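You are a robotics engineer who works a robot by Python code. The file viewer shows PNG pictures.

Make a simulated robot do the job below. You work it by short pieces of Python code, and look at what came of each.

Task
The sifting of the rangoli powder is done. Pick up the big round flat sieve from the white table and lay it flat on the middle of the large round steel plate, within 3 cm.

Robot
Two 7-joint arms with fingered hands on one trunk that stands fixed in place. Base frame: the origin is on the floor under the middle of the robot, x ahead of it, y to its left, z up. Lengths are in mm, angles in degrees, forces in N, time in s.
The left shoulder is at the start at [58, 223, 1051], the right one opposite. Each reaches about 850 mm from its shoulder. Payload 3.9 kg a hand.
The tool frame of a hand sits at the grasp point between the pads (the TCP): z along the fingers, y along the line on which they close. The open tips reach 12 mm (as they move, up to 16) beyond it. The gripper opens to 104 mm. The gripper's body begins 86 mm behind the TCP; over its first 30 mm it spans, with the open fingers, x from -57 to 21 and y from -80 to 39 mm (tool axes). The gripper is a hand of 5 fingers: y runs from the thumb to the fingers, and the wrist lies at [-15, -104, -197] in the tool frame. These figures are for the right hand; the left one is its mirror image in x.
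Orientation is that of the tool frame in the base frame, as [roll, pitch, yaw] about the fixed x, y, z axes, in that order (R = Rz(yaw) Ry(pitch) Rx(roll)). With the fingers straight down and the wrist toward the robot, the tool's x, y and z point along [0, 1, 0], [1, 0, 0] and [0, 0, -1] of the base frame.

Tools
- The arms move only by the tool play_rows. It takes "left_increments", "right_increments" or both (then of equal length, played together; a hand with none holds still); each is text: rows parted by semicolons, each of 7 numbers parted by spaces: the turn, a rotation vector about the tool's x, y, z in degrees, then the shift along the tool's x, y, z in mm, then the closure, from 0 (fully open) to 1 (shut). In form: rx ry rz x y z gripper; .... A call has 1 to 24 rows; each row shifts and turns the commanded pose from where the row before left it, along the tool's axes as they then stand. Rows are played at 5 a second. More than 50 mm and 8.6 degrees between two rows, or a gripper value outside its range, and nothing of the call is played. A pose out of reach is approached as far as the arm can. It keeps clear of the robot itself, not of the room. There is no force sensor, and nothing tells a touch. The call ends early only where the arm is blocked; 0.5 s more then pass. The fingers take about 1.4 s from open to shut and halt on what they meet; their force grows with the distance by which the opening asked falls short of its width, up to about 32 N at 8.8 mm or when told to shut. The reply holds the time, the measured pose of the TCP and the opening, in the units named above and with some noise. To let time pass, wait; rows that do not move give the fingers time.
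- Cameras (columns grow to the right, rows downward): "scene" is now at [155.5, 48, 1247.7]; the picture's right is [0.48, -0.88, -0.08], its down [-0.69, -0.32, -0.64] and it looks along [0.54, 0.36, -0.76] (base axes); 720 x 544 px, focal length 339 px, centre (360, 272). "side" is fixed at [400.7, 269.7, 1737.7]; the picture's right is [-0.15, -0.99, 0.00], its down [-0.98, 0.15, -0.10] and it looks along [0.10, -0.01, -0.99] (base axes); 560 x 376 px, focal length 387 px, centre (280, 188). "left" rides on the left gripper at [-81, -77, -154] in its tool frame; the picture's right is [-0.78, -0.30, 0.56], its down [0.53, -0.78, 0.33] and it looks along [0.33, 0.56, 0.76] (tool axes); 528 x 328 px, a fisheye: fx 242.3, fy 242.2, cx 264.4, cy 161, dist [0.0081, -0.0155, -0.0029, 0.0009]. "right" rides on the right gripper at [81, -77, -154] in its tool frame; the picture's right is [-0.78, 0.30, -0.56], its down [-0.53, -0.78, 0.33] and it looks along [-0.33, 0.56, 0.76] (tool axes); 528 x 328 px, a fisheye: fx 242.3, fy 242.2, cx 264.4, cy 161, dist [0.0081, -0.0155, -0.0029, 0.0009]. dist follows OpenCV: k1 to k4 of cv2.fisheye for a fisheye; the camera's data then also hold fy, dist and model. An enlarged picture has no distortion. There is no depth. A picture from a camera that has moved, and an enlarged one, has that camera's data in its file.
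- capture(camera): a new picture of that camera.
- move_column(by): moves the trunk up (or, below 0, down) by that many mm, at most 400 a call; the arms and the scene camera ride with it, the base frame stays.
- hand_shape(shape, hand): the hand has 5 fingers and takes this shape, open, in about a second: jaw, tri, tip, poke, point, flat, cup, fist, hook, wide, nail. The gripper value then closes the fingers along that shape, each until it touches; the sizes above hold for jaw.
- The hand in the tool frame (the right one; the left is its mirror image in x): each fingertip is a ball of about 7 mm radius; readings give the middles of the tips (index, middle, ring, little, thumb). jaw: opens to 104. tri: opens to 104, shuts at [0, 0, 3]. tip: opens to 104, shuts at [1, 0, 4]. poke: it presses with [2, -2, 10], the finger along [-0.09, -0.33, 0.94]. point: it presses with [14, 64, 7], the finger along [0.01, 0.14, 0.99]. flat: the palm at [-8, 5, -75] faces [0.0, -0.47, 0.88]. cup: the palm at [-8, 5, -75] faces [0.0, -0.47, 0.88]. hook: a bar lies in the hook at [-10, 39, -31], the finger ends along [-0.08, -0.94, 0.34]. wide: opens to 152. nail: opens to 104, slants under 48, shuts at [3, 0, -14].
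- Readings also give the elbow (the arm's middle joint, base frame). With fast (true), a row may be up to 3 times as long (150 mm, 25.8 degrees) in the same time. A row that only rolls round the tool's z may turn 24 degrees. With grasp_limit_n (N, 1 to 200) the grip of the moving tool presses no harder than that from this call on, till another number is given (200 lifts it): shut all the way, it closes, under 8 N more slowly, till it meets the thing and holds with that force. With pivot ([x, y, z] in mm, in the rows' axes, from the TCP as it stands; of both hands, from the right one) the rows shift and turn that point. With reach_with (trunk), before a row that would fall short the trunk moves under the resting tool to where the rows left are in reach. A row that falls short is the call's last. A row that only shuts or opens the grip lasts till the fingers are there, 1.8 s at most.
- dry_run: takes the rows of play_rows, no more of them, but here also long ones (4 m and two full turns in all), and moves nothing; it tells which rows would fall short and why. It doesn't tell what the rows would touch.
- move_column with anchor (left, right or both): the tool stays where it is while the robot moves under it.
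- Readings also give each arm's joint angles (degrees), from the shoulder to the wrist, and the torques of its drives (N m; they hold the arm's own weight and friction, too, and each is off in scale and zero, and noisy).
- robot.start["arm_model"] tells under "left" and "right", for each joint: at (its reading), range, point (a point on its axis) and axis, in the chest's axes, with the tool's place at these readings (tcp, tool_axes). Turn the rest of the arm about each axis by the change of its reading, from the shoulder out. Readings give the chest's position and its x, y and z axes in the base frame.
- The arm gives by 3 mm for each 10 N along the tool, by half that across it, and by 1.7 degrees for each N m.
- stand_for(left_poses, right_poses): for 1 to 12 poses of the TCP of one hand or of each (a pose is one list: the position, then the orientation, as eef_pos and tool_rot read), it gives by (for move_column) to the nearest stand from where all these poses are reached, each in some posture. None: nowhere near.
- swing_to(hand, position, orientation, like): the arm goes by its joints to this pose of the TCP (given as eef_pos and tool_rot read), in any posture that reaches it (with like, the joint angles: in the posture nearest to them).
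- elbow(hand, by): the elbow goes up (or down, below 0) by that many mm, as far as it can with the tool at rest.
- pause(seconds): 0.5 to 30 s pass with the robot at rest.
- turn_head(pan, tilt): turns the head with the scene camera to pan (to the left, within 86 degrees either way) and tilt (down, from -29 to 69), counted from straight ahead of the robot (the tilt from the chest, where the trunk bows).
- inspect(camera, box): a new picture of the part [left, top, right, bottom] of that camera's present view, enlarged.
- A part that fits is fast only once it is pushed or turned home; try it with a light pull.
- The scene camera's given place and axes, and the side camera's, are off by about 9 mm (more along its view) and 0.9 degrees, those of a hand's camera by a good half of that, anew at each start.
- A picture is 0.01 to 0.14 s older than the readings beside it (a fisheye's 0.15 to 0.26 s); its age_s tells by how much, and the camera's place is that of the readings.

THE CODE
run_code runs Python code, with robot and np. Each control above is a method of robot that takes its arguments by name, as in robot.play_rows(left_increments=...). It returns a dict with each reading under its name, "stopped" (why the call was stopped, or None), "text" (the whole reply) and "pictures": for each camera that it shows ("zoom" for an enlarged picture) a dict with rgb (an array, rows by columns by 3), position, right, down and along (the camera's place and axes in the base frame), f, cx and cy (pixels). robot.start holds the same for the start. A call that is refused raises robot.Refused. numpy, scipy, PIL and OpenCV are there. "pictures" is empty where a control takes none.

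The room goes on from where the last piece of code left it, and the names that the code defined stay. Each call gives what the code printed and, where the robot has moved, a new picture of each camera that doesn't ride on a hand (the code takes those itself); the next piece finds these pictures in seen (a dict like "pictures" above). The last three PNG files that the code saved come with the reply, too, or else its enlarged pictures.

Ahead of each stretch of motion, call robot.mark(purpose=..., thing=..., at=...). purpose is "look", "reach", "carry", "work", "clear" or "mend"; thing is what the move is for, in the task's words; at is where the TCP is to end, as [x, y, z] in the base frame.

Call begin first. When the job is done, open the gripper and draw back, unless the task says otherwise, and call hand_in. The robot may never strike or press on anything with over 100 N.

Request:
begin()

```text
The code runs in /workdir/runs/start0.
clock: 0.0
left_eef_pos: [333.0, 505.0, 995.5]
left_tool_rot: [-179.9, 0.1, 90.0]
left_width: 103.8
left_shape: jaw
left_fingertips: [[-5.9, 58.0, 3.5], [11.6, 58.5, 4.0], [28.0, 59.9, 1.0], [43.1, 57.1, -19.8], [0.1, -58.8, 1.6]]
left_joint angles: [-2.0, 69.3, 62.7, 115.9, 82.7, -106.7, 7.5]
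left_joint torques: [4.55, 14.04, 3.97, 0.48, 0.01, 0.71, 0.09]
left_elbow: [44.7, 535.2, 956.2]
right_eef_pos: [517.7, 13.0, 980.7]
right_tool_rot: [-179.8, 0.0, 90.0]
right_width: 103.5
right_shape: jaw
right_fingertips: [[6.5, 58.1, 2.9], [-12.1, 59.4, 3.9], [-27.3, 58.2, 0.4], [-42.8, 56.5, -19.2], [-0.2, -59.1, 1.3]]
right_joint angles: [118.7, 17.4, -89.1, 100.0, -107.5, 88.5, -97.3]
right_joint torques: [15.73, 0.54, 7.66, -2.71, -0.67, -0.08, -0.11]
right_elbow: [358.8, -301.8, 1157.1]
trunk travel left (down, up): [-175.0, 216.0]
chest position: [18.7, 1.3, 1057.2]
chest axes: [[0.9859, 0.0, -0.1676], [-0.0004, 1.0, -0.0021], [0.1676, 0.0021, 0.9859]]
head pan, tilt: [28.8, 41.2]
at 0 s; pictures: scene, side
```

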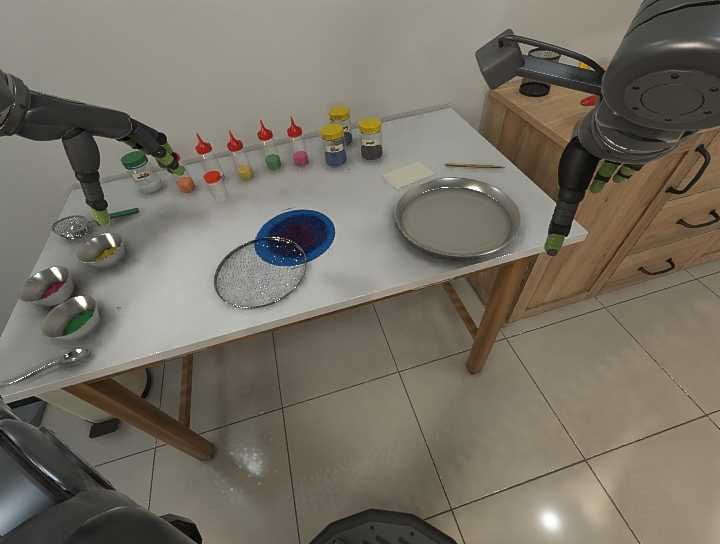

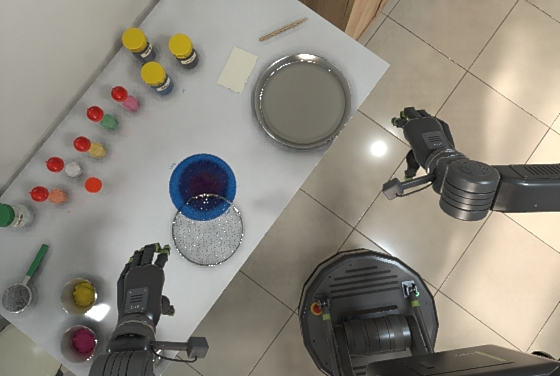

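```python
from PIL import Image
import json
print(robot.start.keys())
for k,v in robot.start['pictures'].items():
    print(k,{a:(b if a!='rgb' else b.shape) for a,b in v.items()})
print(robot.start['arm_model'])
Z={}
def insp(name,cam,box):
    r=robot.inspect(camera=cam,box=box)
    p=r['pictures']['zoom']; Z[name]=p
    Image.fromarray(p['rgb']).save(name+'.png')
    print(name,{a:(b if a!='rgb' else b.shape) for a,b in p.items()})
    return p
insp('sc_sieve','scene',[200,195,350,320])
insp('sd_sieve','side',[150,140,270,280])
insp('sc_plate','scene',[380,160,540,275])
```

```text
dict_keys(['stopped', 'text', 'clock', 'left_eef_pos', 'left_tool_rot', 'left_width', 'left_shape', 'left_fingertips', 'left_joint angles', 'left_joint torques', 'left_elbow', 'right_eef_pos', 'right_tool_rot', 'right_width', 'right_shape', 'right_fingertips', 'right_joint angles', 'right_joint torques', 'right_elbow', 'trunk travel left (down, up)', 'chest position', 'chest axes', 'head pan, tilt', 'pictures', 'arm_model'])
scene {'position': array([ 155.5,   48. , 1247.7]), 'right': array([ 0.4759, -0.876 , -0.079 ]), 'down': array([-0.6946, -0.3192, -0.6448]), 'along': array([ 0.5396,  0.3617, -0.7603]), 'f': 338.8, 'cx': 360.0, 'cy': 272.0, 'age_s': 0.044, 'rgb': (544, 720, 3)}
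right {'position': array([ 440.2,   94.7, 1135.8]), 'right': array([ 0.2966, -0.776 ,  0.5566]), 'down': array([-0.7774, -0.5347, -0.3312]), 'along': array([ 0.5547, -0.3345, -0.7618]), 'f': 242.3, 'cx': 264.4, 'cy': 161.0, 'fy': 242.2, 'dist': array([ 0.0081, -0.0155, -0.0029,  0.0009]), 'model': 'fisheye', 'age_s': 0.229, 'rgb': (328, 528, 3)}
left {'position': array([ 256.7,  423.8, 1148.1]), 'right': array([-0.2979, -0.7769, -0.5547]), 'down': array([-0.7767,  0.535 , -0.3321]), 'along': array([ 0.5548,  0.3319, -0.7628]), 'f': 242.3, 'cx': 264.4, 'cy': 161.0, 'fy': 242.2, 'dist': array([ 0.0081, -0.0155, -0.0029,  0.0009]), 'model': 'fisheye', 'age_s': 0.256, 'rgb': (328, 528, 3)}
side {'position': array([ 400.7,  269.7, 1737.7]), 'right': array([-0.1475, -0.9891,  0.    ]), 'down': array([-0.9842,  0.1467, -0.0996]), 'along': array([ 0.0985, -0.0147, -0.995 ]), 'f': 387.0, 'cx': 280.0, 'cy': 188.0, 'age_s': 0.04, 'rgb': (376, 560, 3)}
{'left': {'at': [-1.99, 69.31, 62.66, 115.89, 82.75, -106.67, 7.52], 'range': [[-66.0, 170.0], [-23.0, 147.0], [-147.0, 147.0], [2.0, 144.0], [-164.0, 164.0], [-115.0, 115.0], [-172.0, 172.0]], 'point': [[38.7, 151.3, 0.8], [38.7, 220.8, 0.9], [37.5, 312.9, -33.6], [44.4, 533.8, -97.8], [91.4, 541.0, -11.2], [182.6, 514.7, 171.3], [222.6, 514.8, 133.5]], 'axis': [[0.0004, -1.0, -0.0021], [0.9994, 0.0004, -0.0337], [0.0123, -0.9362, 0.3513], [0.8734, -0.161, -0.4597], [-0.4434, 0.1277, -0.8872], [-0.0897, -0.9911, -0.0979], [-0.7271, -0.002, 0.6865]], 'slides': [False, False, False, False, False, False, False], 'tcp': [318.6, 500.2, -5.7], 'tool_axes': [[-0.0002, 1.0, 0.0027], [0.9859, -0.0003, 0.1676], [0.1676, 0.0027, -0.9859]]}, 'right': {'at': [118.74, 17.41, -89.13, 100.0, -107.52, 88.51, -97.29], 'range': [[-66.0, 170.0], [-23.0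, 147.0], [-147.0, 147.0], [2.0, 144.0], [-164.0, 164.0], [-115.0, 115.0], [-172.0, 172.0]], 'point': [[38.9, -155.7, 0.2], [38.9, -225.2, 0.0], [121.1, -254.7, 45.1], [317.9, -304.4, 153.6], [345.5, -211.1, 170.7], [367.2, -7.2, 186.6], [407.1, -7.0, 148.8]], 'axis': [[0.0004, -1.0, -0.0021], [0.4818, 0.002, -0.8763], [0.8363, -0.2998, 0.4591], [-0.4857, -0.0165, 0.874], [0.1054, 0.9914, 0.0773], [-0.6812, 0.1286, -0.7207], [0.7269, 0.0025, -0.6867]], 'slides': [False, False, False, False, False, False, False], 'tcp': [503.1, 8.4, 9.6], 'tool_axes': [[-0.0006, 1.0, 0.003], [0.9859, 0.0001, 0.1673], [0.1673, 0.0031, -0.9859]]}}
sc_sieve {'position': array([ 155.5,   48. , 1247.7]), 'right': array([ 0.4759, -0.876 , -0.079 ]), 'down': array([-0.6946, -0.3192, -0.6448]), 'along': array([ 0.5396,  0.3617, -0.7603]), 'f': 1474.5, 'cx': 729.9, 'cy': 335.1, 'age_s': 0.044, 'rgb': (544, 720, 3)}
sd_sieve {'position': array([ 400.7,  269.7, 1737.7]), 'right': array([-0.1475, -0.9891,  0.    ]), 'down': array([-0.9842,  0.1467, -0.0996]), 'along': array([ 0.0985, -0.0147, -0.995 ]), 'f': 1039.5, 'cx': 468.0, 'cy': 128.9, 'age_s': 0.04, 'rgb': (376, 560, 3)}
sc_plate {'position': array([ 155.5,   48. , 1247.7]), 'right': array([ 0.4759, -0.876 , -0.079 ]), 'down': array([-0.6946, -0.3192, -0.6448]), 'along': array([ 0.5396,  0.3617, -0.7603]), 'f': 1524.7, 'cx': -90.0, 'cy': 517.2, 'age_s': 0.044, 'rgb': (544, 720, 3)}
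at 0 s; pictures: sc_sieve.png, sd_sieve.png, sc_plate.png
```

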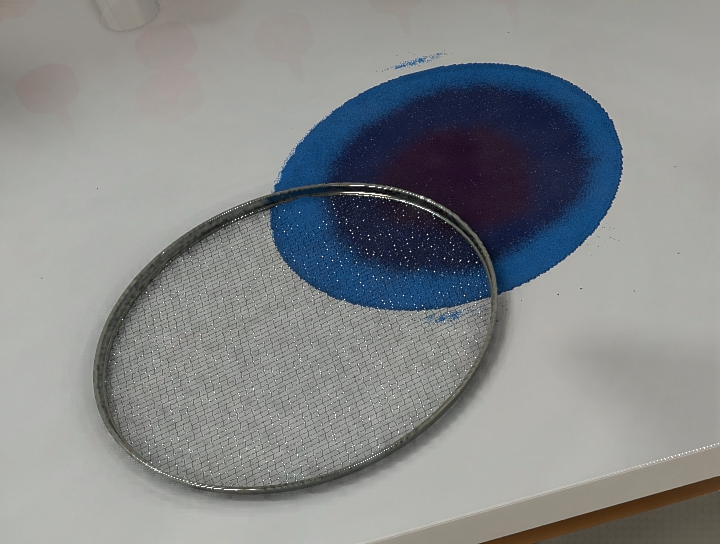

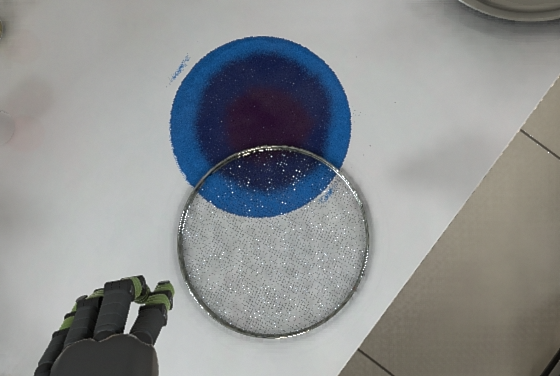

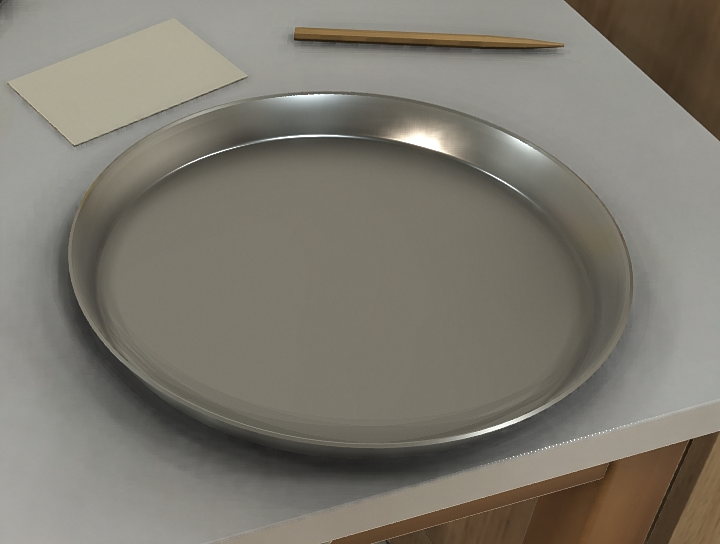

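```python
insp('sd_plate','side',[235,40,370,165])
p=robot.capture(camera='left')['pictures']['left']; Z['l0']=p; Image.fromarray(p['rgb']).resize((1056,656),Image.LANCZOS).save('l0.png')
p=robot.capture(camera='right')['pictures']['right']; Z['r0']=p; Image.fromarray(p['rgb']).resize((1056,656),Image.LANCZOS).save('r0.png')
```

```text
sd_plate {'position': array([ 400.7,  269.7, 1737.7]), 'right': array([-0.1475, -0.9891,  0.    ]), 'down': array([-0.9842,  0.1467, -0.0996]), 'along': array([ 0.0985, -0.0147, -0.995 ]), 'f': 1164.2, 'cx': 212.3, 'cy': 445.2, 'age_s': 0.04, 'rgb': (376, 560, 3)}
at 0 s; pictures: sd_plate.png, l0.png, r0.png
```

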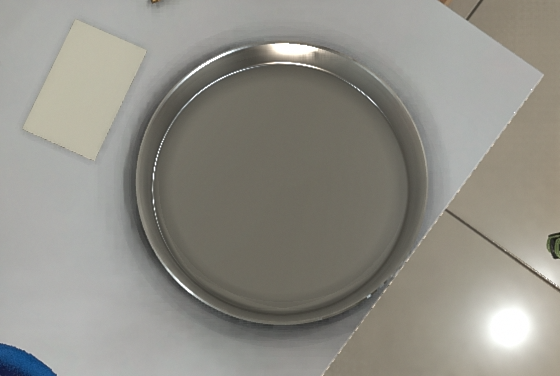

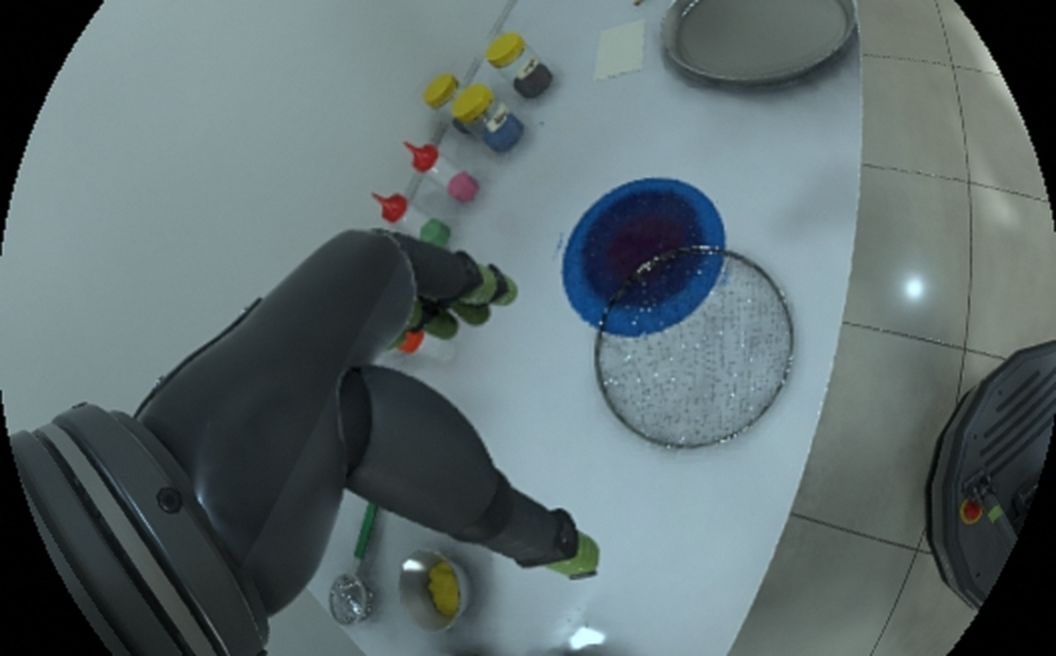

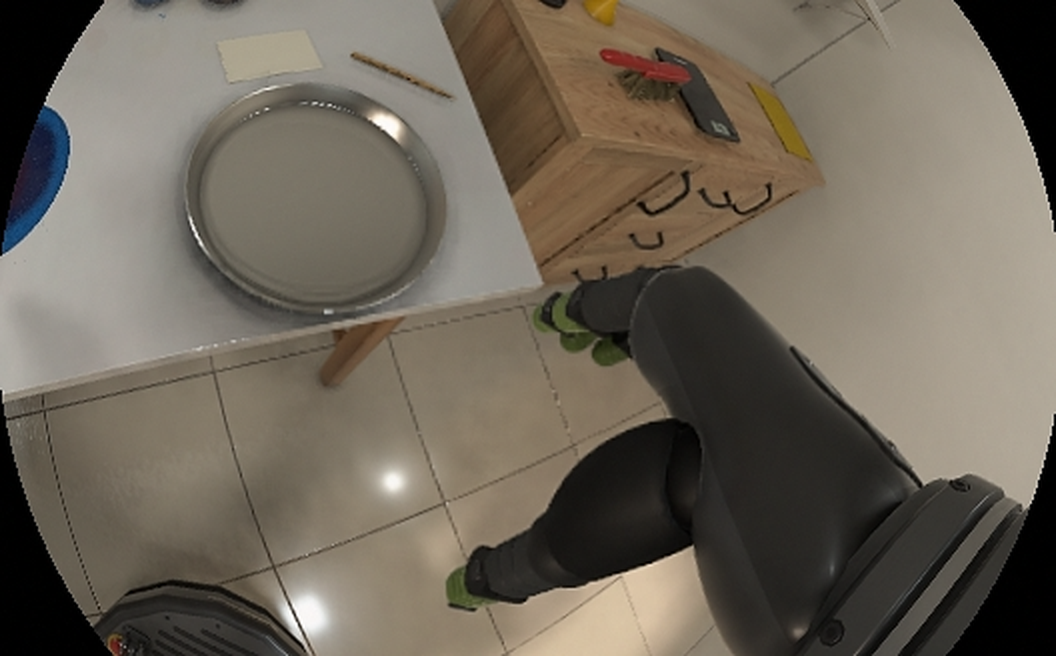

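```python
insp('l_sieve','left',[275,80,410,235])
insp('l_plate','left',[285,0,435,60])
insp('r_plate','right',[85,10,240,170])
```

```text
l_sieve {'position': array([ 256.7,  423.8, 1148.1]), 'right': array([-0.2979, -0.7769, -0.5547]), 'down': array([-0.7767,  0.535 , -0.3321]), 'along': array([ 0.5548,  0.3319, -0.7628]), 'f': 693.3, 'cx': -0.2, 'cy': 276.7, 'age_s': 0.256, 'rgb': (528, 528, 3)}
l_plate {'position': array([ 256.7,  423.8, 1148.1]), 'right': array([-0.2979, -0.7769, -0.5547]), 'down': array([-0.7767,  0.535 , -0.3321]), 'along': array([ 0.5548,  0.3319, -0.7628]), 'f': 535.9, 'cx': -48.5, 'cy': 654.8, 'age_s': 0.256, 'rgb': (528, 528, 3)}
r_plate {'position': array([ 440.2,   94.7, 1135.8]), 'right': array([ 0.2966, -0.776 ,  0.5566]), 'down': array([-0.7774, -0.5347, -0.3312]), 'along': array([ 0.5547, -0.3345, -0.7618]), 'f': 513.1, 'cx': 579.8, 'cy': 496.3, 'age_s': 0.229, 'rgb': (528, 528, 3)}
at 0 s; pictures: l_sieve.png, l_plate.png, r_plate.png
```

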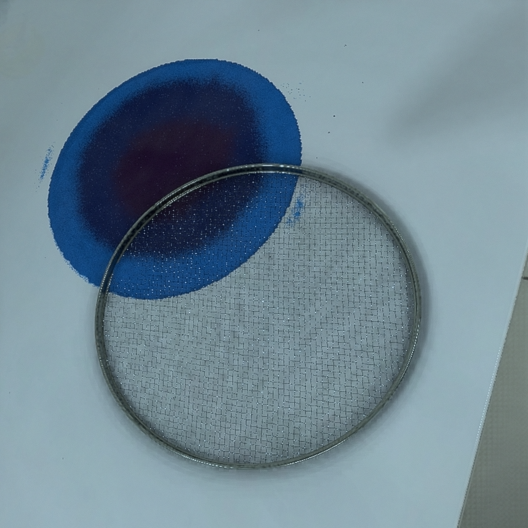

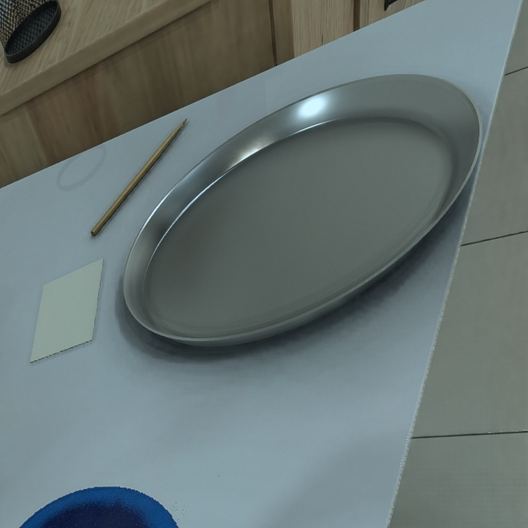

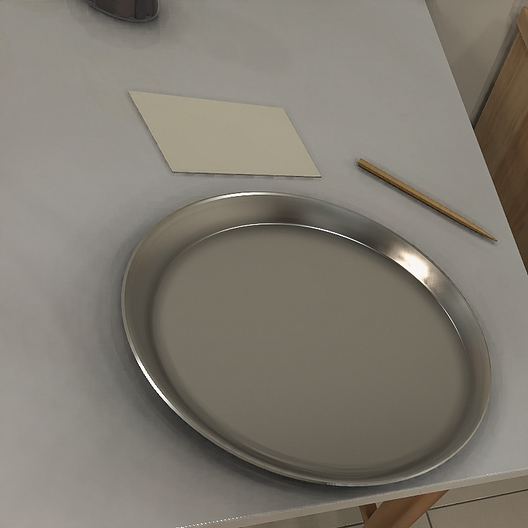

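```python
from scipy.optimize import least_squares
from scipy.spatial.transform import Rotation as Rot
import cv2
def ray(p,u,v):
    d=p['along']+p['right']*(u-p['cx'])/p['f']+p['down']*(v-p['cy'])/p['f']
    return np.array(p['position'],float),d/np.linalg.norm(d)
def proj(p,X):
    X=np.atleast_2d(X)-p['position']
    z=X@p['along']
    return np.c_[p['cx']+p['f']*(X@p['right'])/z,p['cy']+p['f']*(X@p['down'])/z]
def tri(obs):
    A=np.zeros((3,3));b=np.zeros(3);rs=[]
    for n,u,v in obs:
        o,d=ray(Z[n],u,v);M=np.eye(3)-np.outer(d,d);A+=M;b+=M@o;rs.append((o,M))
    X=np.linalg.solve(A,b)
    return X.round(1),[round(np.linalg.norm(M@(X-o)),1) for o,M in rs]
def onz(p,u,v,z):
    o,d=ray(p,u,v);return o+d*(z-o[2])/d[2]
pts={'A':[('sc_plate',8,83),('sd_plate',24,128),('l_plate',30,362),('r_plate',129,91)],
'B':[('sc_plate',175,18),('sd_plate',76,19),('l_plate',44,284),('r_plate',285,108)],
'C':[('sc_plate',247,77),('sd_plate',146,50),('l_plate',103,258),('r_plate',321,177)],
'D':[('sc_plate',74,145),('sd_plate',94,160),('l_plate',93,340),('r_plate',173,172)],
'tip':[('sc_plate',564,46),('l_plate',187,119),('r_plate',497,241)],
'smudge1':[('sc_sieve',415,62),('sd_sieve',181,67),('l_sieve',45,165)],
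'smudge2':[('sc_sieve',448,317),('sd_sieve',328,196),('l_sieve',297,210)]}
for k,o in pts.items(): print(k,tri(o))
insp('sc_s1','scene',[208,245,268,315])
insp('sc_s2','scene',[250,230,320,290])
insp('l_s1','left',[330,170,400,230])
```

```text
A (array([787.8, 378.7, 768. ]), [np.float64(4.0), np.float64(5.3), np.float64(4.2), np.float64(9.0)])
B (array([878.8, 319.6, 768.6]), [np.float64(4.1), np.float64(3.5), np.float64(3.3), np.float64(7.9)])
C (array([842.7, 263.5, 766.4]), [np.float64(3.8), np.float64(3.9), np.float64(3.5), np.float64(8.7)])
D (array([751.1, 322.3, 766.8]), [np.float64(3.5), np.float64(5.0), np.float64(2.7), np.float64(8.8)])
tip (array([921. , 120.8, 771.4]), [np.float64(5.3), np.float64(3.2), np.float64(5.9)])
smudge1 (array([595.7, 519.9, 763.7]), [np.float64(0.5), np.float64(4.2), np.float64(4.4)])
smudge2 (array([455.6, 398.7, 762.3]), [np.float64(0.7), np.float64(4.5), np.float64(4.3)])
sc_s1 {'position': array([ 155.5,   48. , 1247.7]), 'right': array([ 0.4759, -0.876 , -0.079 ]), 'down': array([-0.6946, -0.3192, -0.6448]), 'along': array([ 0.5396,  0.3617, -0.7603]), 'f': 2633.1, 'cx': 1308.1, 'cy': 209.8, 'age_s': 0.044, 'rgb': (544, 720, 3)}
sc_s2 {'position': array([ 155.5,   48. , 1247.7]), 'right': array([ 0.4759, -0.876 , -0.079 ]), 'down': array([-0.6946, -0.3192, -0.6448]), 'along': array([ 0.5396,  0.3617, -0.7603]), 'f': 3072.0, 'cx': 1040.0, 'cy': 380.8, 'age_s': 0.044, 'rgb': (544, 720, 3)}
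l_s1 {'position': array([ 256.7,  423.8, 1148.1]), 'right': array([-0.2979, -0.7769, -0.5547]), 'down': array([-0.7767,  0.535 , -0.3321]), 'along': array([ 0.5548,  0.3319, -0.7628]), 'f': 1429.8, 'cx': -396.8, 'cy': 1.0, 'age_s': 0.256, 'rgb': (528, 528, 3)}
at 0 s; pictures: sc_s1.png, sc_s2.png, l_s1.png
```

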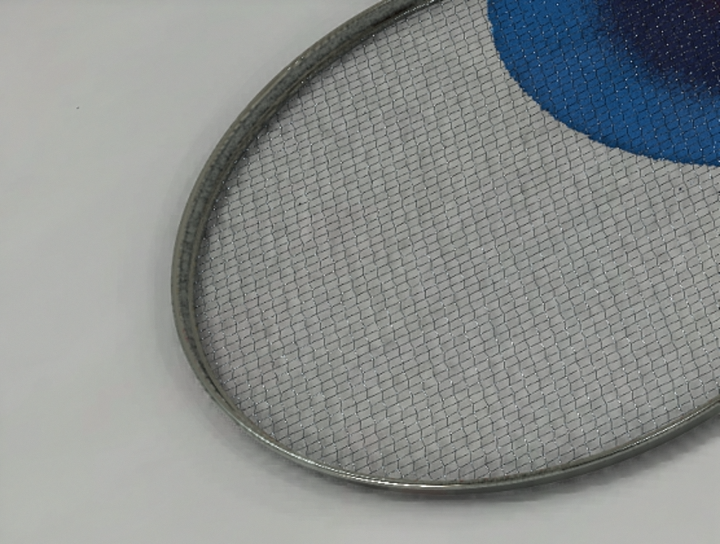

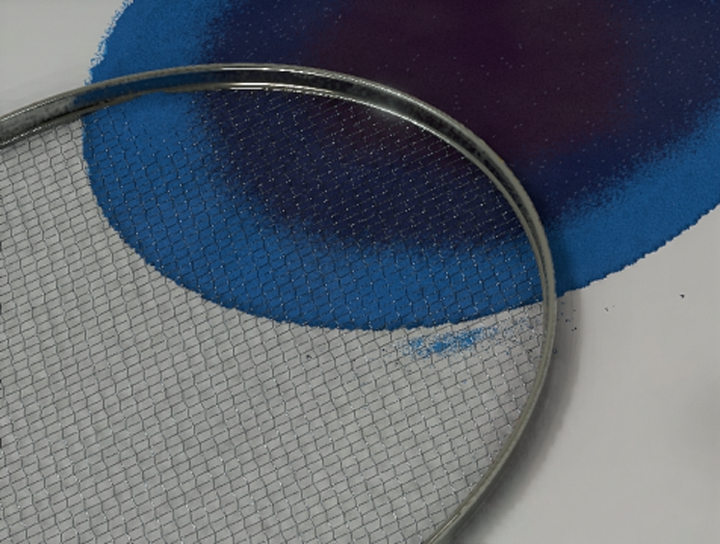

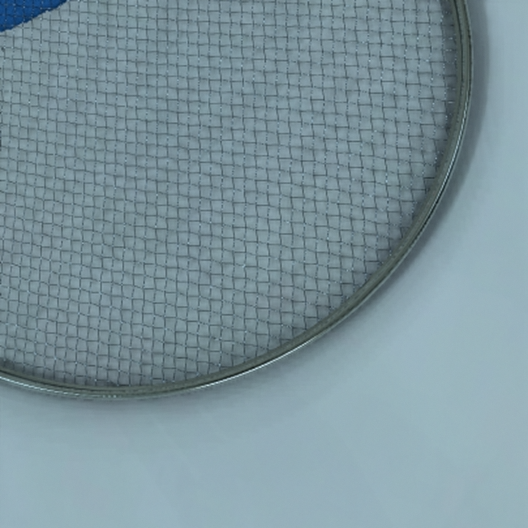

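```python
rim_s={'sc_sieve':[(94,372),(100,335),(125,290),(165,248),(220,211),(280,189),(345,182),(400,190),(450,213),(485,252),(498,300),(488,352),(455,400),(400,448),(330,480),(250,491),(190,484),(135,455),(103,415)],
'sd_sieve':[(178,240),(185,205),(205,175),(240,151),(275,145),(310,152),(345,177),(365,210),(370,240),(362,280),(340,312),(310,331),(275,338),(240,331),(205,308),(185,275)],
'l_sieve':[(95,330),(100,285),(120,243),(160,200),(210,173),(265,163),(320,172),(370,200),(405,245),(422,305),(412,360),(380,412),(325,452),(255,468),(195,460),(140,428),(107,380)]}
rim_p={'sc_plate':[(68,255),(80,205),(120,155),(180,120),(250,99),(320,92),(400,98),(480,121),(550,158),(610,215),(633,285),(615,350),(565,400),(490,432),(400,447),(300,443),(200,410),(120,355),(80,300)],
'sd_plate':[(136,185),(145,135),(175,88),(225,53),(282,41),(340,53),(390,90),(420,140),(428,185),(415,240),(385,285),(335,316),(282,324),(225,312),(175,277),(146,232)],
'l_plate':[(122,285),(135,240),(175,187),(240,132),(320,90),(390,74),(440,80),(475,105),(482,135),(465,185),(420,232),(350,287),(280,322),(200,342),(150,332),(128,310)],
'r_plate':[(121,305),(130,260),(160,220),(205,197),(255,191),(320,200),(390,231),(445,277),(482,335),(492,385),(478,435),(440,468),(380,485),(320,483),(250,460),(190,420),(145,370)]}
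def show(n,ptsl=[],curves=[],out=None,s=2):
    im=cv2.resize(Z[n]['rgb'],None,fx=s,fy=s,interpolation=cv2.INTER_CUBIC).copy()
    for c,col in curves:
        for q in c: cv2.circle(im,(int(round(q[0]*s)),int(round(q[1]*s))),1,col,-1)
    for q in ptsl: cv2.circle(im,(int(round(q[0]*s)),int(round(q[1]*s))),3,(255,0,0),1)
    Image.fromarray(im).save(out or n+'_o.png')
def fitc(P):
    A=np.c_[2*P[:,:2],np.ones(len(P))];b=(P[:,:2]**2).sum(1)
    s=np.linalg.lstsq(A,b,rcond=None)[0];r=np.sqrt(s[2]+s[0]**2+s[1]**2)
    return s[:2].round(1),round(r,1),round(np.std(np.linalg.norm(P[:,:2]-s[:2],axis=1)),2)
for z in (765,775,785):
    for n,l in rim_s.items(): print(z,n,fitc(np.array([onz(Z[n],u,v,z) for u,v in l])))
for z in (780,790,800):
    for n,l in rim_p.items(): print(z,n,fitc(np.array([onz(Z[n],u,v,z) for u,v in l])))
show('sc_sieve',rim_s['sc_sieve']);show('l_sieve',rim_s['l_sieve'])
```

```text
765 sc_sieve (array([423. , 457.5]), np.float64(90.5), np.float64(0.93))
765 sd_sieve (array([420.4, 449.1]), np.float64(89.2), np.float64(0.76))
765 l_sieve (array([423. , 458.8]), np.float64(90.1), np.float64(0.49))
775 sc_sieve (array([417.5, 449. ]), np.float64(88.6), np.float64(0.91))
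775 sd_sieve (array([420.2, 447.2]), np.float64(88.3), np.float64(0.75))
775 l_sieve (array([418.7, 457.9]), np.float64(87.8), np.float64(0.47))
785 sc_sieve (array([411.9, 440.5]), np.float64(86.7), np.float64(0.89))
785 sd_sieve (array([420. , 445.4]), np.float64(87.4), np.float64(0.74))
785 l_sieve (array([414.4, 457. ]), np.float64(85.4), np.float64(0.46))
780 sc_plate (array([711.4, 166.2]), np.float64(123.8), np.float64(0.76))
780 sd_plate (array([708.7, 163.9]), np.float64(123.0), np.float64(0.53))
780 l_plate (array([714.8, 165. ]), np.float64(125.5), np.float64(1.61))
780 r_plate (array([698.3, 171.5]), np.float64(124.0), np.float64(1.38))
790 sc_plate (array([699.5, 163.7]), np.float64(121.1), np.float64(0.75))
790 sd_plate (array([705.5, 165.1]), np.float64(121.7), np.float64(0.53))
790 l_plate (array([702.4, 172. ]), np.float64(122.1), np.float64(1.57))
790 r_plate (array([691.1, 169.3]), np.float64(120.5), np.float64(1.34))
800 sc_plate (array([687.7, 161.1]), np.float64(118.5), np.float64(0.73))
800 sd_plate (array([702.3, 166.2]), np.float64(120.4), np.float64(0.52))
800 l_plate (array([689.9, 179.1]), np.float64(118.7), np.float64(1.53))
800 r_plate (array([683.8, 167.2]), np.float64(117.0), np.float64(1.3))
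at 0 s; pictures: sc_sieve_o.png, l_sieve_o.png
```

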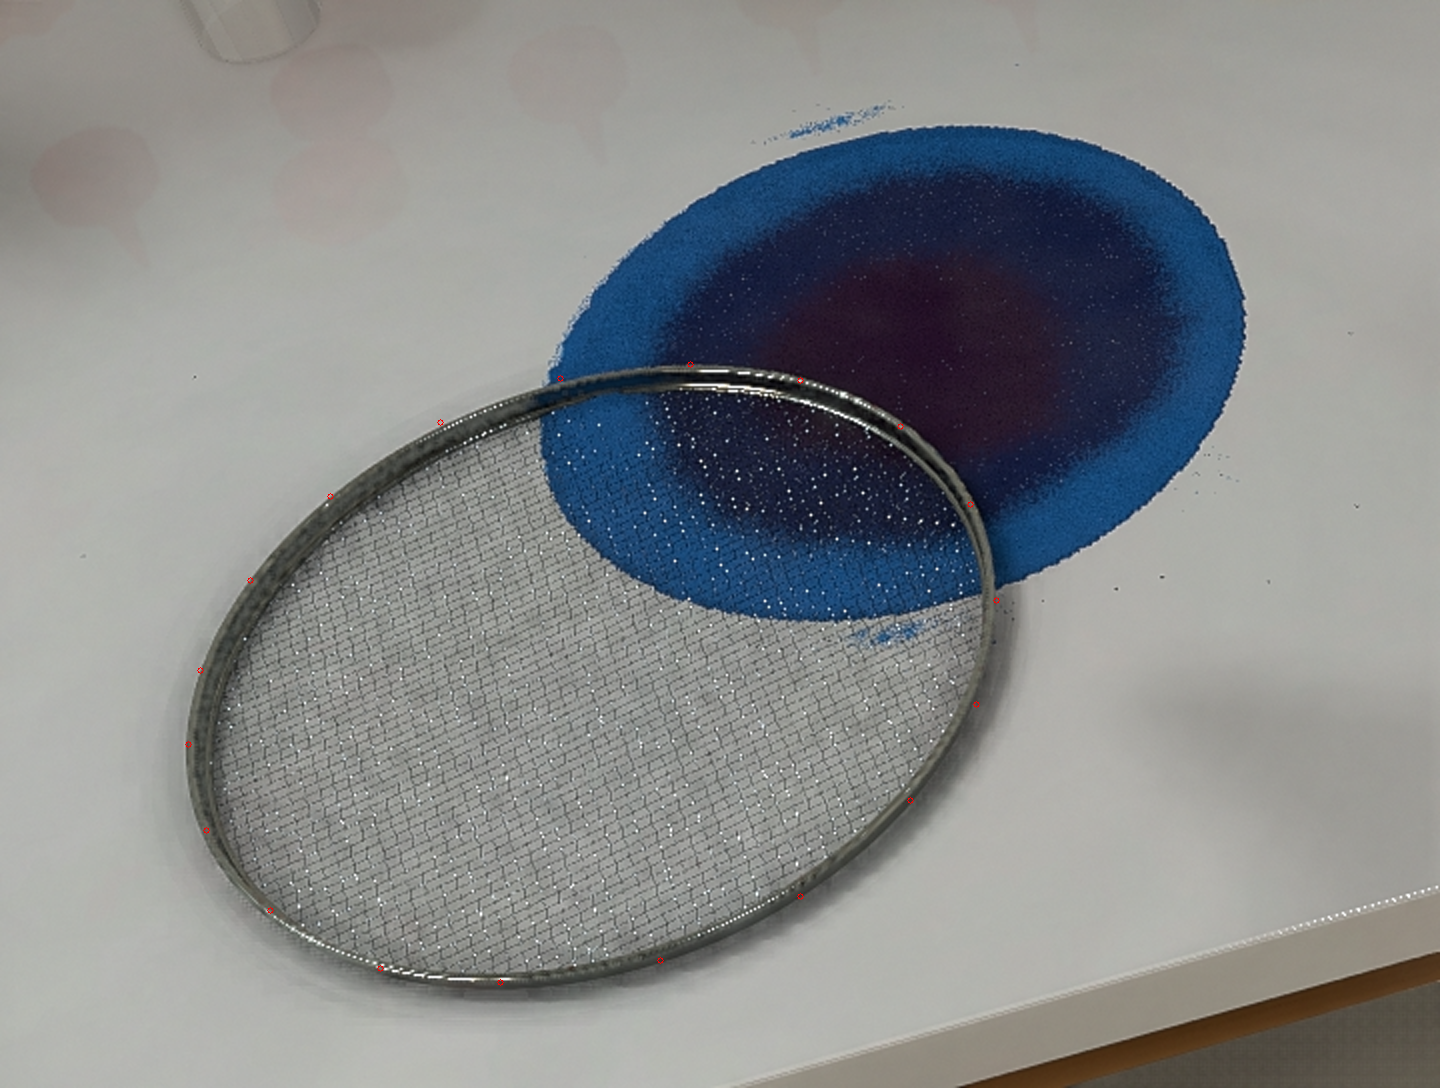

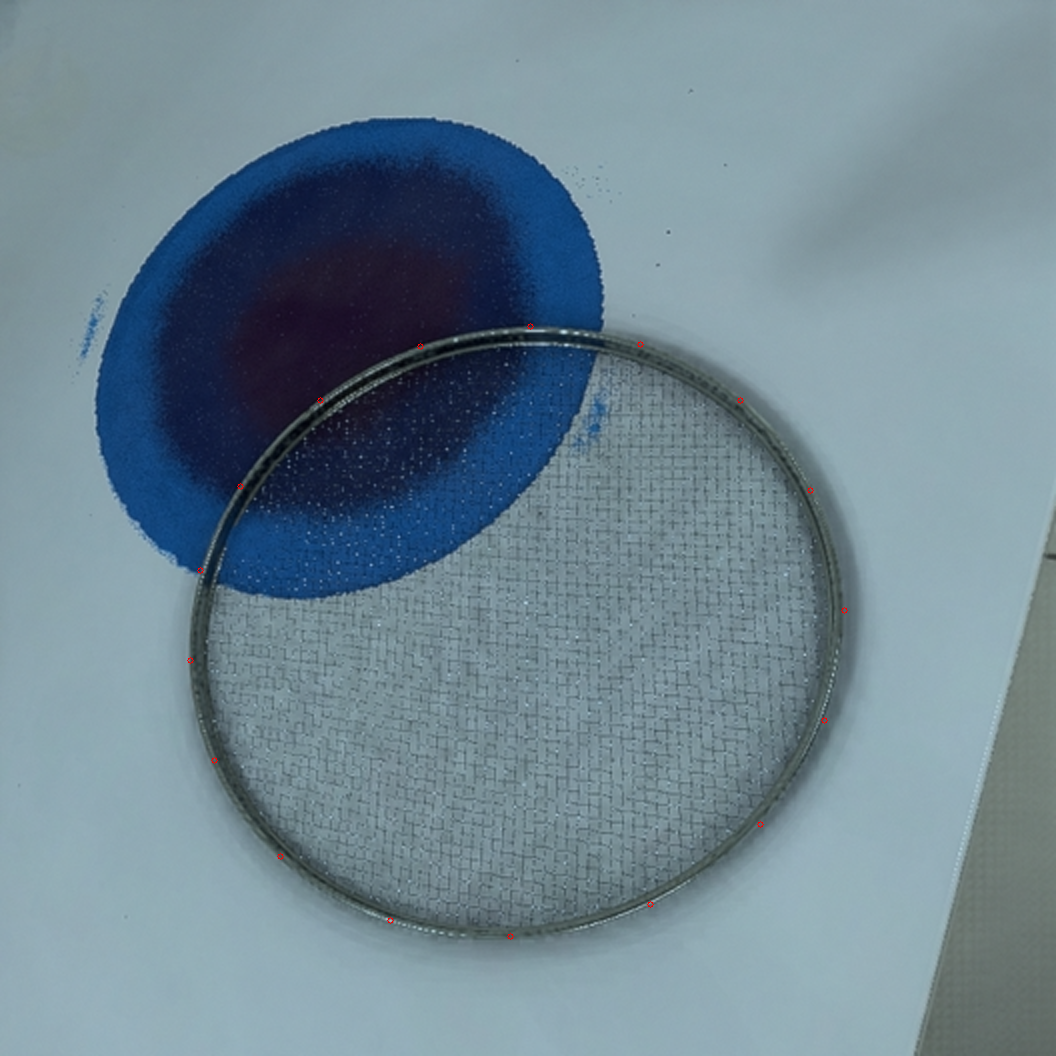

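```python
insp('sc_fing_l','scene',[70,130,200,230])
insp('sc_fing_r','scene',[530,155,650,260])
insp('l_thumb','left',[255,245,315,305])
```

```text
sc_fing_l {'position': array([ 155.5,   48. , 1247.7]), 'right': array([ 0.4759, -0.876 , -0.079 ]), 'down': array([-0.6946, -0.3192, -0.6448]), 'along': array([ 0.5396,  0.3617, -0.7603]), 'f': 1843.2, 'cx': 1584.0, 'cy': 772.5, 'age_s': 0.044, 'rgb': (544, 720, 3)}
sc_fing_r {'position': array([ 155.5,   48. , 1247.7]), 'right': array([ 0.4759, -0.876 , -0.079 ]), 'down': array([-0.6946, -0.3192, -0.6448]), 'along': array([ 0.5396,  0.3617, -0.7603]), 'f': 1755.4, 'cx': -831.6, 'cy': 606.2, 'age_s': 0.044, 'rgb': (544, 720, 3)}
l_thumb {'position': array([ 256.7,  423.8, 1148.1]), 'right': array([-0.2979, -0.7769, -0.5547]), 'down': array([-0.7767,  0.535 , -0.3321]), 'along': array([ 0.5548,  0.3319, -0.7628]), 'f': 1619.4, 'cx': 104.4, 'cy': -585.7, 'age_s': 0.256, 'rgb': (528, 528, 3)}
at 0 s; pictures: sc_fing_l.png, sc_fing_r.png, l_thumb.png
```

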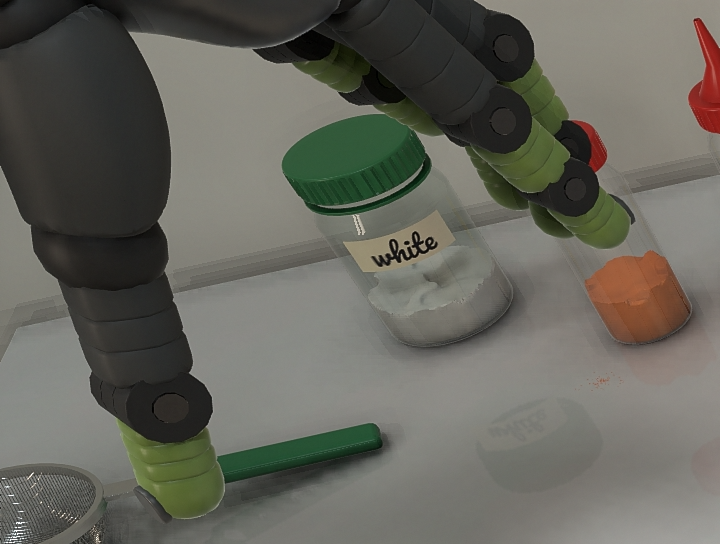

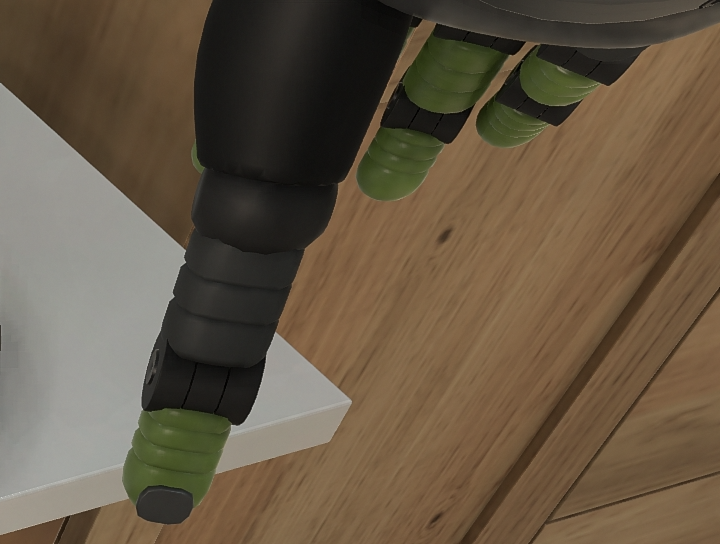

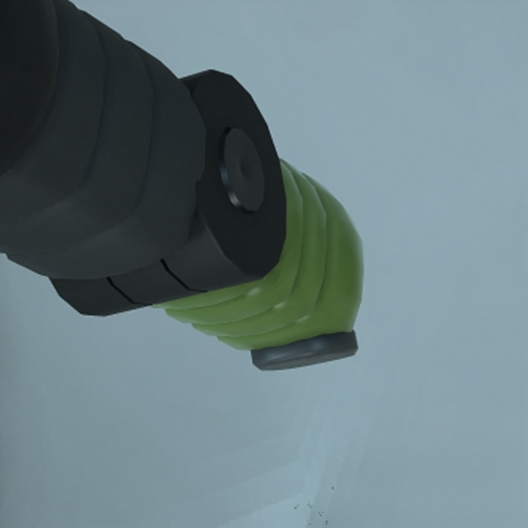

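```python
insp('l_idx','left',[210,115,270,175])
insp('sc_s3','scene',[215,232,275,277])
insp('sc_s4','scene',[255,270,315,315])
```

```text
l_idx {'position': array([ 256.7,  423.8, 1148.1]), 'right': array([-0.2979, -0.7769, -0.5547]), 'down': array([-0.7767,  0.535 , -0.3321]), 'along': array([ 0.5548,  0.3319, -0.7628]), 'f': 1969.7, 'cx': 468.0, 'cy': 398.0, 'age_s': 0.256, 'rgb': (528, 528, 3)}
sc_s3 {'position': array([ 155.5,   48. , 1247.7]), 'right': array([ 0.4759, -0.876 , -0.079 ]), 'down': array([-0.6946, -0.3192, -0.6448]), 'along': array([ 0.5396,  0.3617, -0.7603]), 'f': 4065.8, 'cx': 1740.0, 'cy': 482.0, 'age_s': 0.044, 'rgb': (544, 720, 3)}
sc_s4 {'position': array([ 155.5,   48. , 1247.7]), 'right': array([ 0.4759, -0.876 , -0.079 ]), 'down': array([-0.6946, -0.3192, -0.6448]), 'along': array([ 0.5396,  0.3617, -0.7603]), 'f': 4065.8, 'cx': 1260.0, 'cy': 26.0, 'age_s': 0.044, 'rgb': (544, 720, 3)}
at 0 s; pictures: l_idx.png, sc_s3.png, sc_s4.png
```

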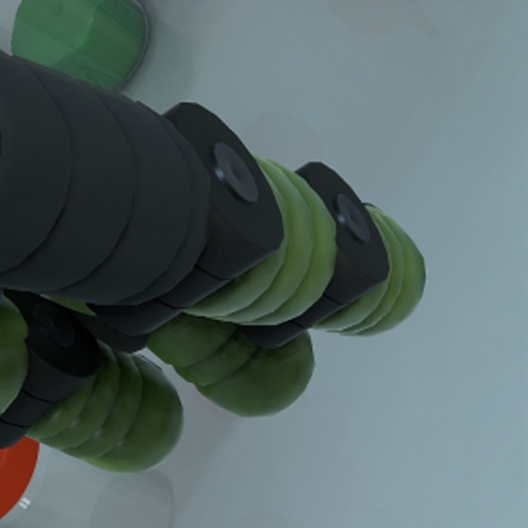

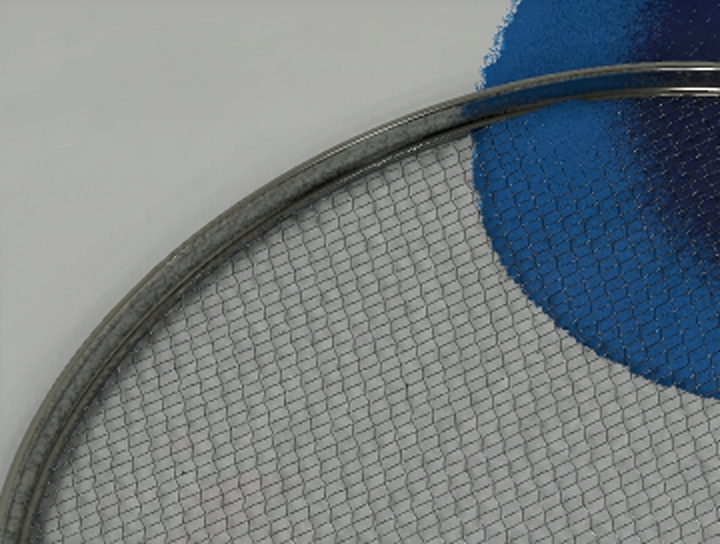

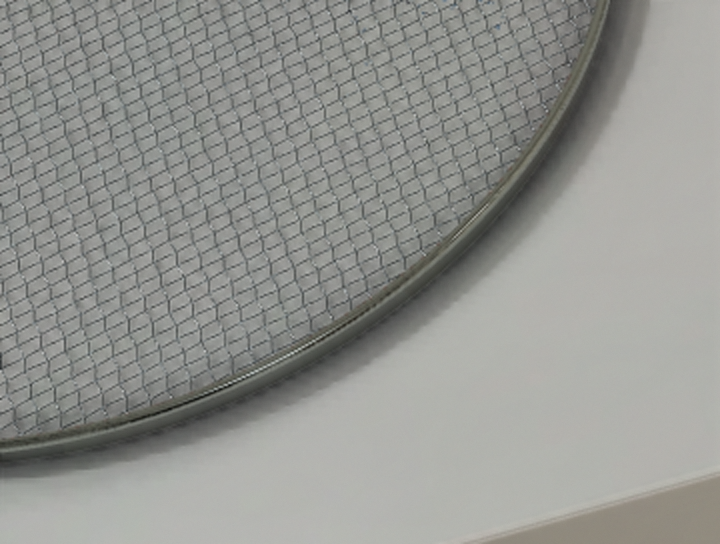

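```python
import matplotlib; matplotlib.use('Agg'); import matplotlib.pyplot as plt
from scipy.ndimage import map_coordinates
# high-res tiles round the rim
tiles={'scene':[],'left':[]}
for box in ([208,232,268,277],[250,230,310,275],[255,265,315,310],[208,268,268,313]):
    tiles['scene'].append(robot.inspect(camera='scene',box=box)['pictures']['zoom'])
for box in ([290,115,355,180],[340,115,405,180],[290,165,355,230],[340,165,405,230]):
    tiles['left'].append(robot.inspect(camera='left',box=box)['pictures']['zoom'])
def unwrap(tl,c,z,r0=72,r1=98):
    ph=np.radians(np.arange(0,360,0.25));rr=np.arange(r0,r1,0.1)
    PH,RR=np.meshgrid(ph,rr)
    X=np.c_[(c[0]+RR*np.cos(PH)).ravel(),(c[1]+RR*np.sin(PH)).ravel(),np.full(PH.size,z)]
    out=np.zeros((len(X),3));best=np.full(len(X),0.)
    for p in tl:
        uv=proj(p,X);h,w=p['rgb'].shape[:2]
        m=np.minimum.reduce([uv[:,0],w-uv[:,0],uv[:,1],h-uv[:,1]])
        ok=m>best
        for k in range(3): out[ok,k]=map_coordinates(p['rgb'][...,k].astype(float),[uv[ok,1]-.5,uv[ok,0]-.5],order=1)
        best[ok]=m[ok]
    return out.reshape(PH.shape+(3,))
fig,ax=plt.subplots(2,1,figsize=(16,11))
for a,(cam,c) in zip(ax,(('scene',(418.6,450.7)),('left',(419.6,458.1)))):
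    U=unwrap(tiles[cam],c,773)
    a.imshow(np.clip(U*1.5,0,255).astype(np.uint8),extent=[0,360,72,98],origin='lower',aspect='auto');a.set_yticks(range(72,99,2));a.set_xticks(range(0,361,20));a.set_title(cam)
plt.tight_layout();plt.savefig('unw.png',dpi=90)
```

```text
Traceback (most recent call last):
  File "code8", line 2, in <module>
    import matplotlib; matplotlib.use('Agg'); import matplotlib.pyplot as plt
    ^^^^^^^^^^^^^^^^^
ModuleNotFoundError: No module named 'matplotlib'
at 0 s; pictures: none, as the robot has not moved
```

```python
from scipy.ndimage import map_coordinates
tiles={'scene':[],'left':[]}
for box in ([208,232,268,277],[250,230,310,275],[255,265,315,310],[208,268,268,313]):
    tiles['scene'].append(robot.inspect(camera='scene',box=box)['pictures']['zoom'])
for box in ([290,115,355,180],[340,115,405,180],[290,165,355,230],[340,165,405,230]):
    tiles['left'].append(robot.inspect(camera='left',box=box)['pictures']['zoom'])
def unwrap(tl,c,z,r0=72,r1=98):
    ph=np.radians(np.arange(0,360,0.25));rr=np.arange(r0,r1,0.05)
    PH,RR=np.meshgrid(ph,rr)
    X=np.c_[(c[0]+RR*np.cos(PH)).ravel(),(c[1]+RR*np.sin(PH)).ravel(),np.full(PH.size,z)]
    out=np.zeros((len(X),3));best=np.full(len(X),0.)
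    for p in tl:
        uv=proj(p,X);h,w=p['rgb'].shape[:2]
        m=np.minimum.reduce([uv[:,0],w-uv[:,0],uv[:,1],h-uv[:,1]])
        ok=m>best
        for k in range(3): out[ok,k]=map_coordinates(p['rgb'][...,k].astype(float),[uv[ok,1]-.5,uv[ok,0]-.5],order=1)
        best[ok]=m[ok]
    return out.reshape(PH.shape+(3,))
ims=[]
for cam,c in (('scene',(418.6,450.7)),('left',(419.6,458.1))):
    U=np.clip(unwrap(tiles[cam],c,773)*1.5,0,255).astype(np.uint8).copy()
    for r in range(72,98,2):
        cv2.putText(U,str(r),(0,int((r-72)*20)+4),0,0.4,(255,0,0));U[int((r-72)*20),20::20]=(255,0,0)
    for a in range(0,360,20): cv2.putText(U,str(a),(a*4,515),0,0.4,(255,0,0))
    ims.append(U)
Image.fromarray(np.vstack(ims)).save('unw.png')
```

```text
at 0 s; pictures: unw.png
```

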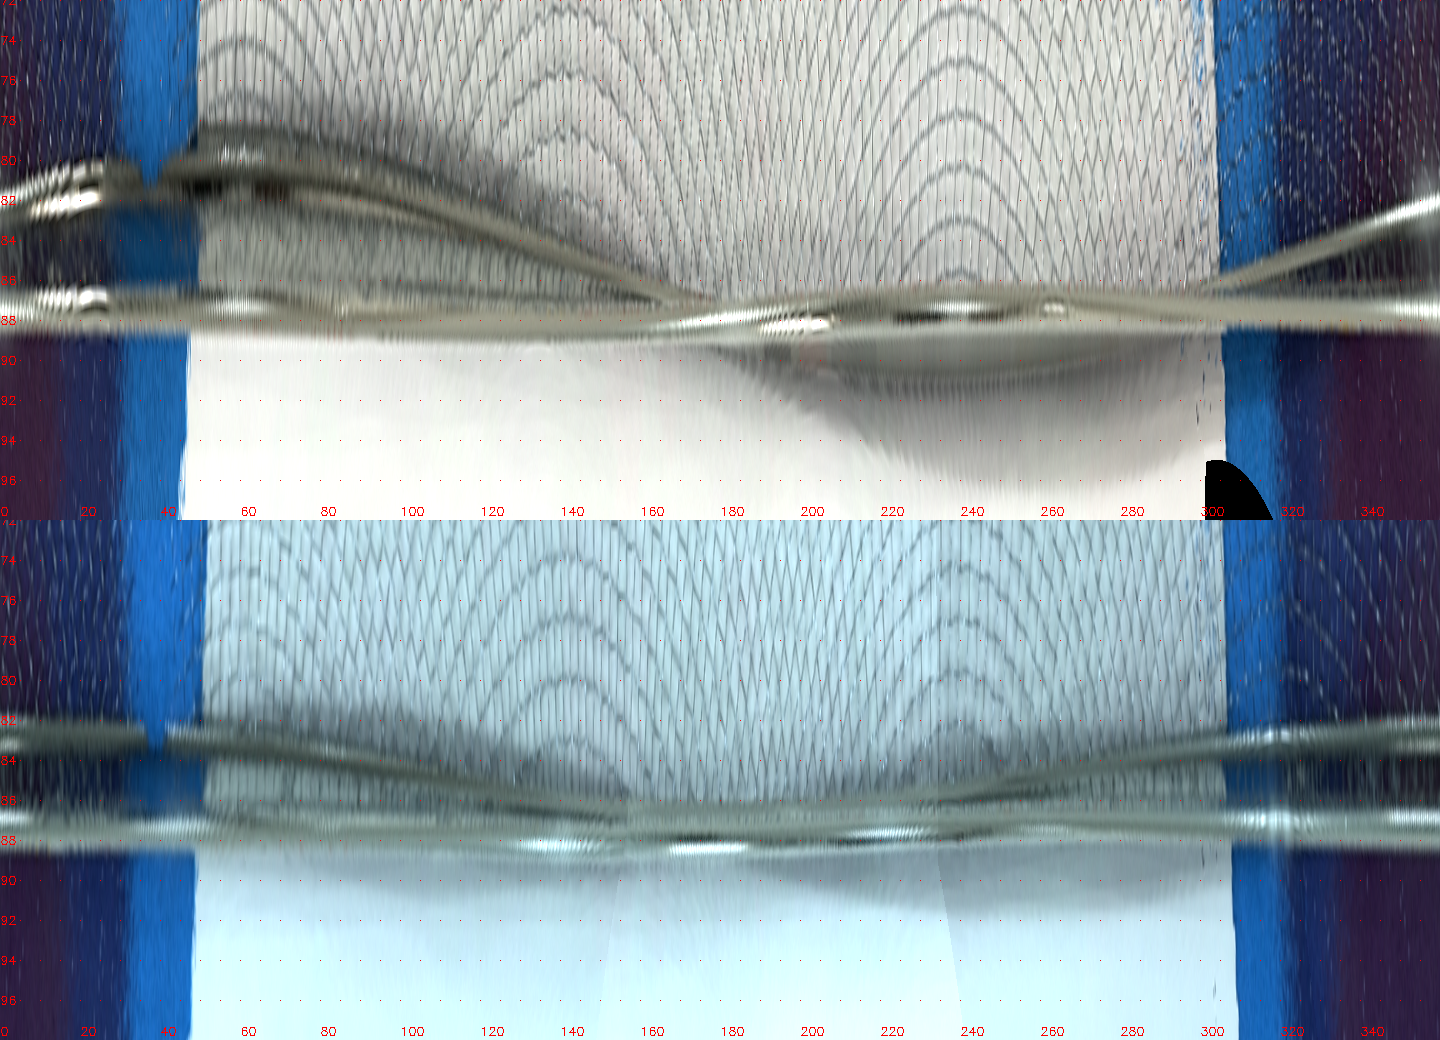

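```python
def Rof(rpy): return Rot.from_euler('xyz',rpy,degrees=True).as_matrix()
def Rdown(a,tilt=0):
    a=np.radians(a);y=np.array([np.cos(a),np.sin(a),0]);z=np.array([0,0,-1.]);R=np.c_[np.cross(y,z),y,z]
    return R@Rot.from_euler('x',tilt,degrees=True).as_matrix()
def rows(P0,R0,poses):
    out=[]
    for P,R,g in poses:
        rv=Rot.from_matrix(R0.T@R).as_rotvec(degrees=True);d=R0.T@(np.array(P)-P0)
        out.append(' '.join('%.3f'%v for v in [*rv,*d,g]));P0,R0=np.array(P,float),R
    return '; '.join(out)
def rd(r):
    for k in ('clock','stopped','left_eef_pos','left_tool_rot','left_width','left_shape','left_fingertips','left_joint angles','left_joint torques','left_elbow','right_eef_pos','chest position'): print(k,r.get(k))
P0=np.array(robot.start['left_eef_pos'],float);R0=Rof(robot.start['left_tool_rot'])
cS=np.array([420.,453.]);cP=np.array([701.,167.])
for a,a2 in ((-33,-33),(-33,-20),(-25,-25)):
    u=np.array([np.cos(np.radians(a)),np.sin(np.radians(a))]);u2=np.array([np.cos(np.radians(a2)),np.sin(np.radians(a2))])
    g=cS-87*u;h=cP-87*u2
    r=robot.dry_run(left_increments=rows(P0,R0,[([*g,820],Rdown(a),.7),([*g,758],Rdown(a),.7),([*g,840],Rdown(a),1),([*h,840],Rdown(a2),1),([*h,760],Rdown(a2),1),([*h,900],Rdown(a2),.8)]))
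    print(a,a2,g,h,r['text'])
for nm,(u,v) in dict(yellow=(80,295),pink=(80,343),cap=(93,185),edge1=(388,66),edge2=(175,350)).items(): print(nm,onz(robot.start['pictures']['side'],u,v,765 if 'edge' in nm else 800).round())
```

```text
-33 -33 [347.03566059 500.38359605] [628.03566059 214.38359605] every row is in reach
left fingertips at the last pose, as now bent (base frame): [[673.0, 176.0, 898.0], [683.0, 190.0, 897.0], [693.0, 204.0, 901.0], [699.0, 218.0, 920.0], [578.0, 245.0, 899.0]]
-33 -20 [347.03566059 500.38359605] [619.24674199 196.75575247] every row is in reach
left fingertips at the last pose, as now bent (base frame): [[671.0, 170.0, 898.0], [678.0, 185.0, 897.0], [685.0, 201.0, 901.0], [687.0, 216.0, 920.0], [563.0, 215.0, 899.0]]
-25 -25 [341.15122253 489.76778877] [622.15122253 203.76778877] every row is in reach
left fingertips at the last pose, as now bent (base frame): [[672.0, 172.0, 898.0], [680.0, 187.0, 897.0], [688.0, 202.0, 901.0], [692.0, 217.0, 920.0], [568.0, 227.0, 899.0]]
yellow [311. 762. 800.]
pink [202. 773. 800.]
cap [568. 706. 800.]
edge1 [772. -70. 765.]
edge2 [144. 565. 765.]
at 0 s; pictures: scene, side
```

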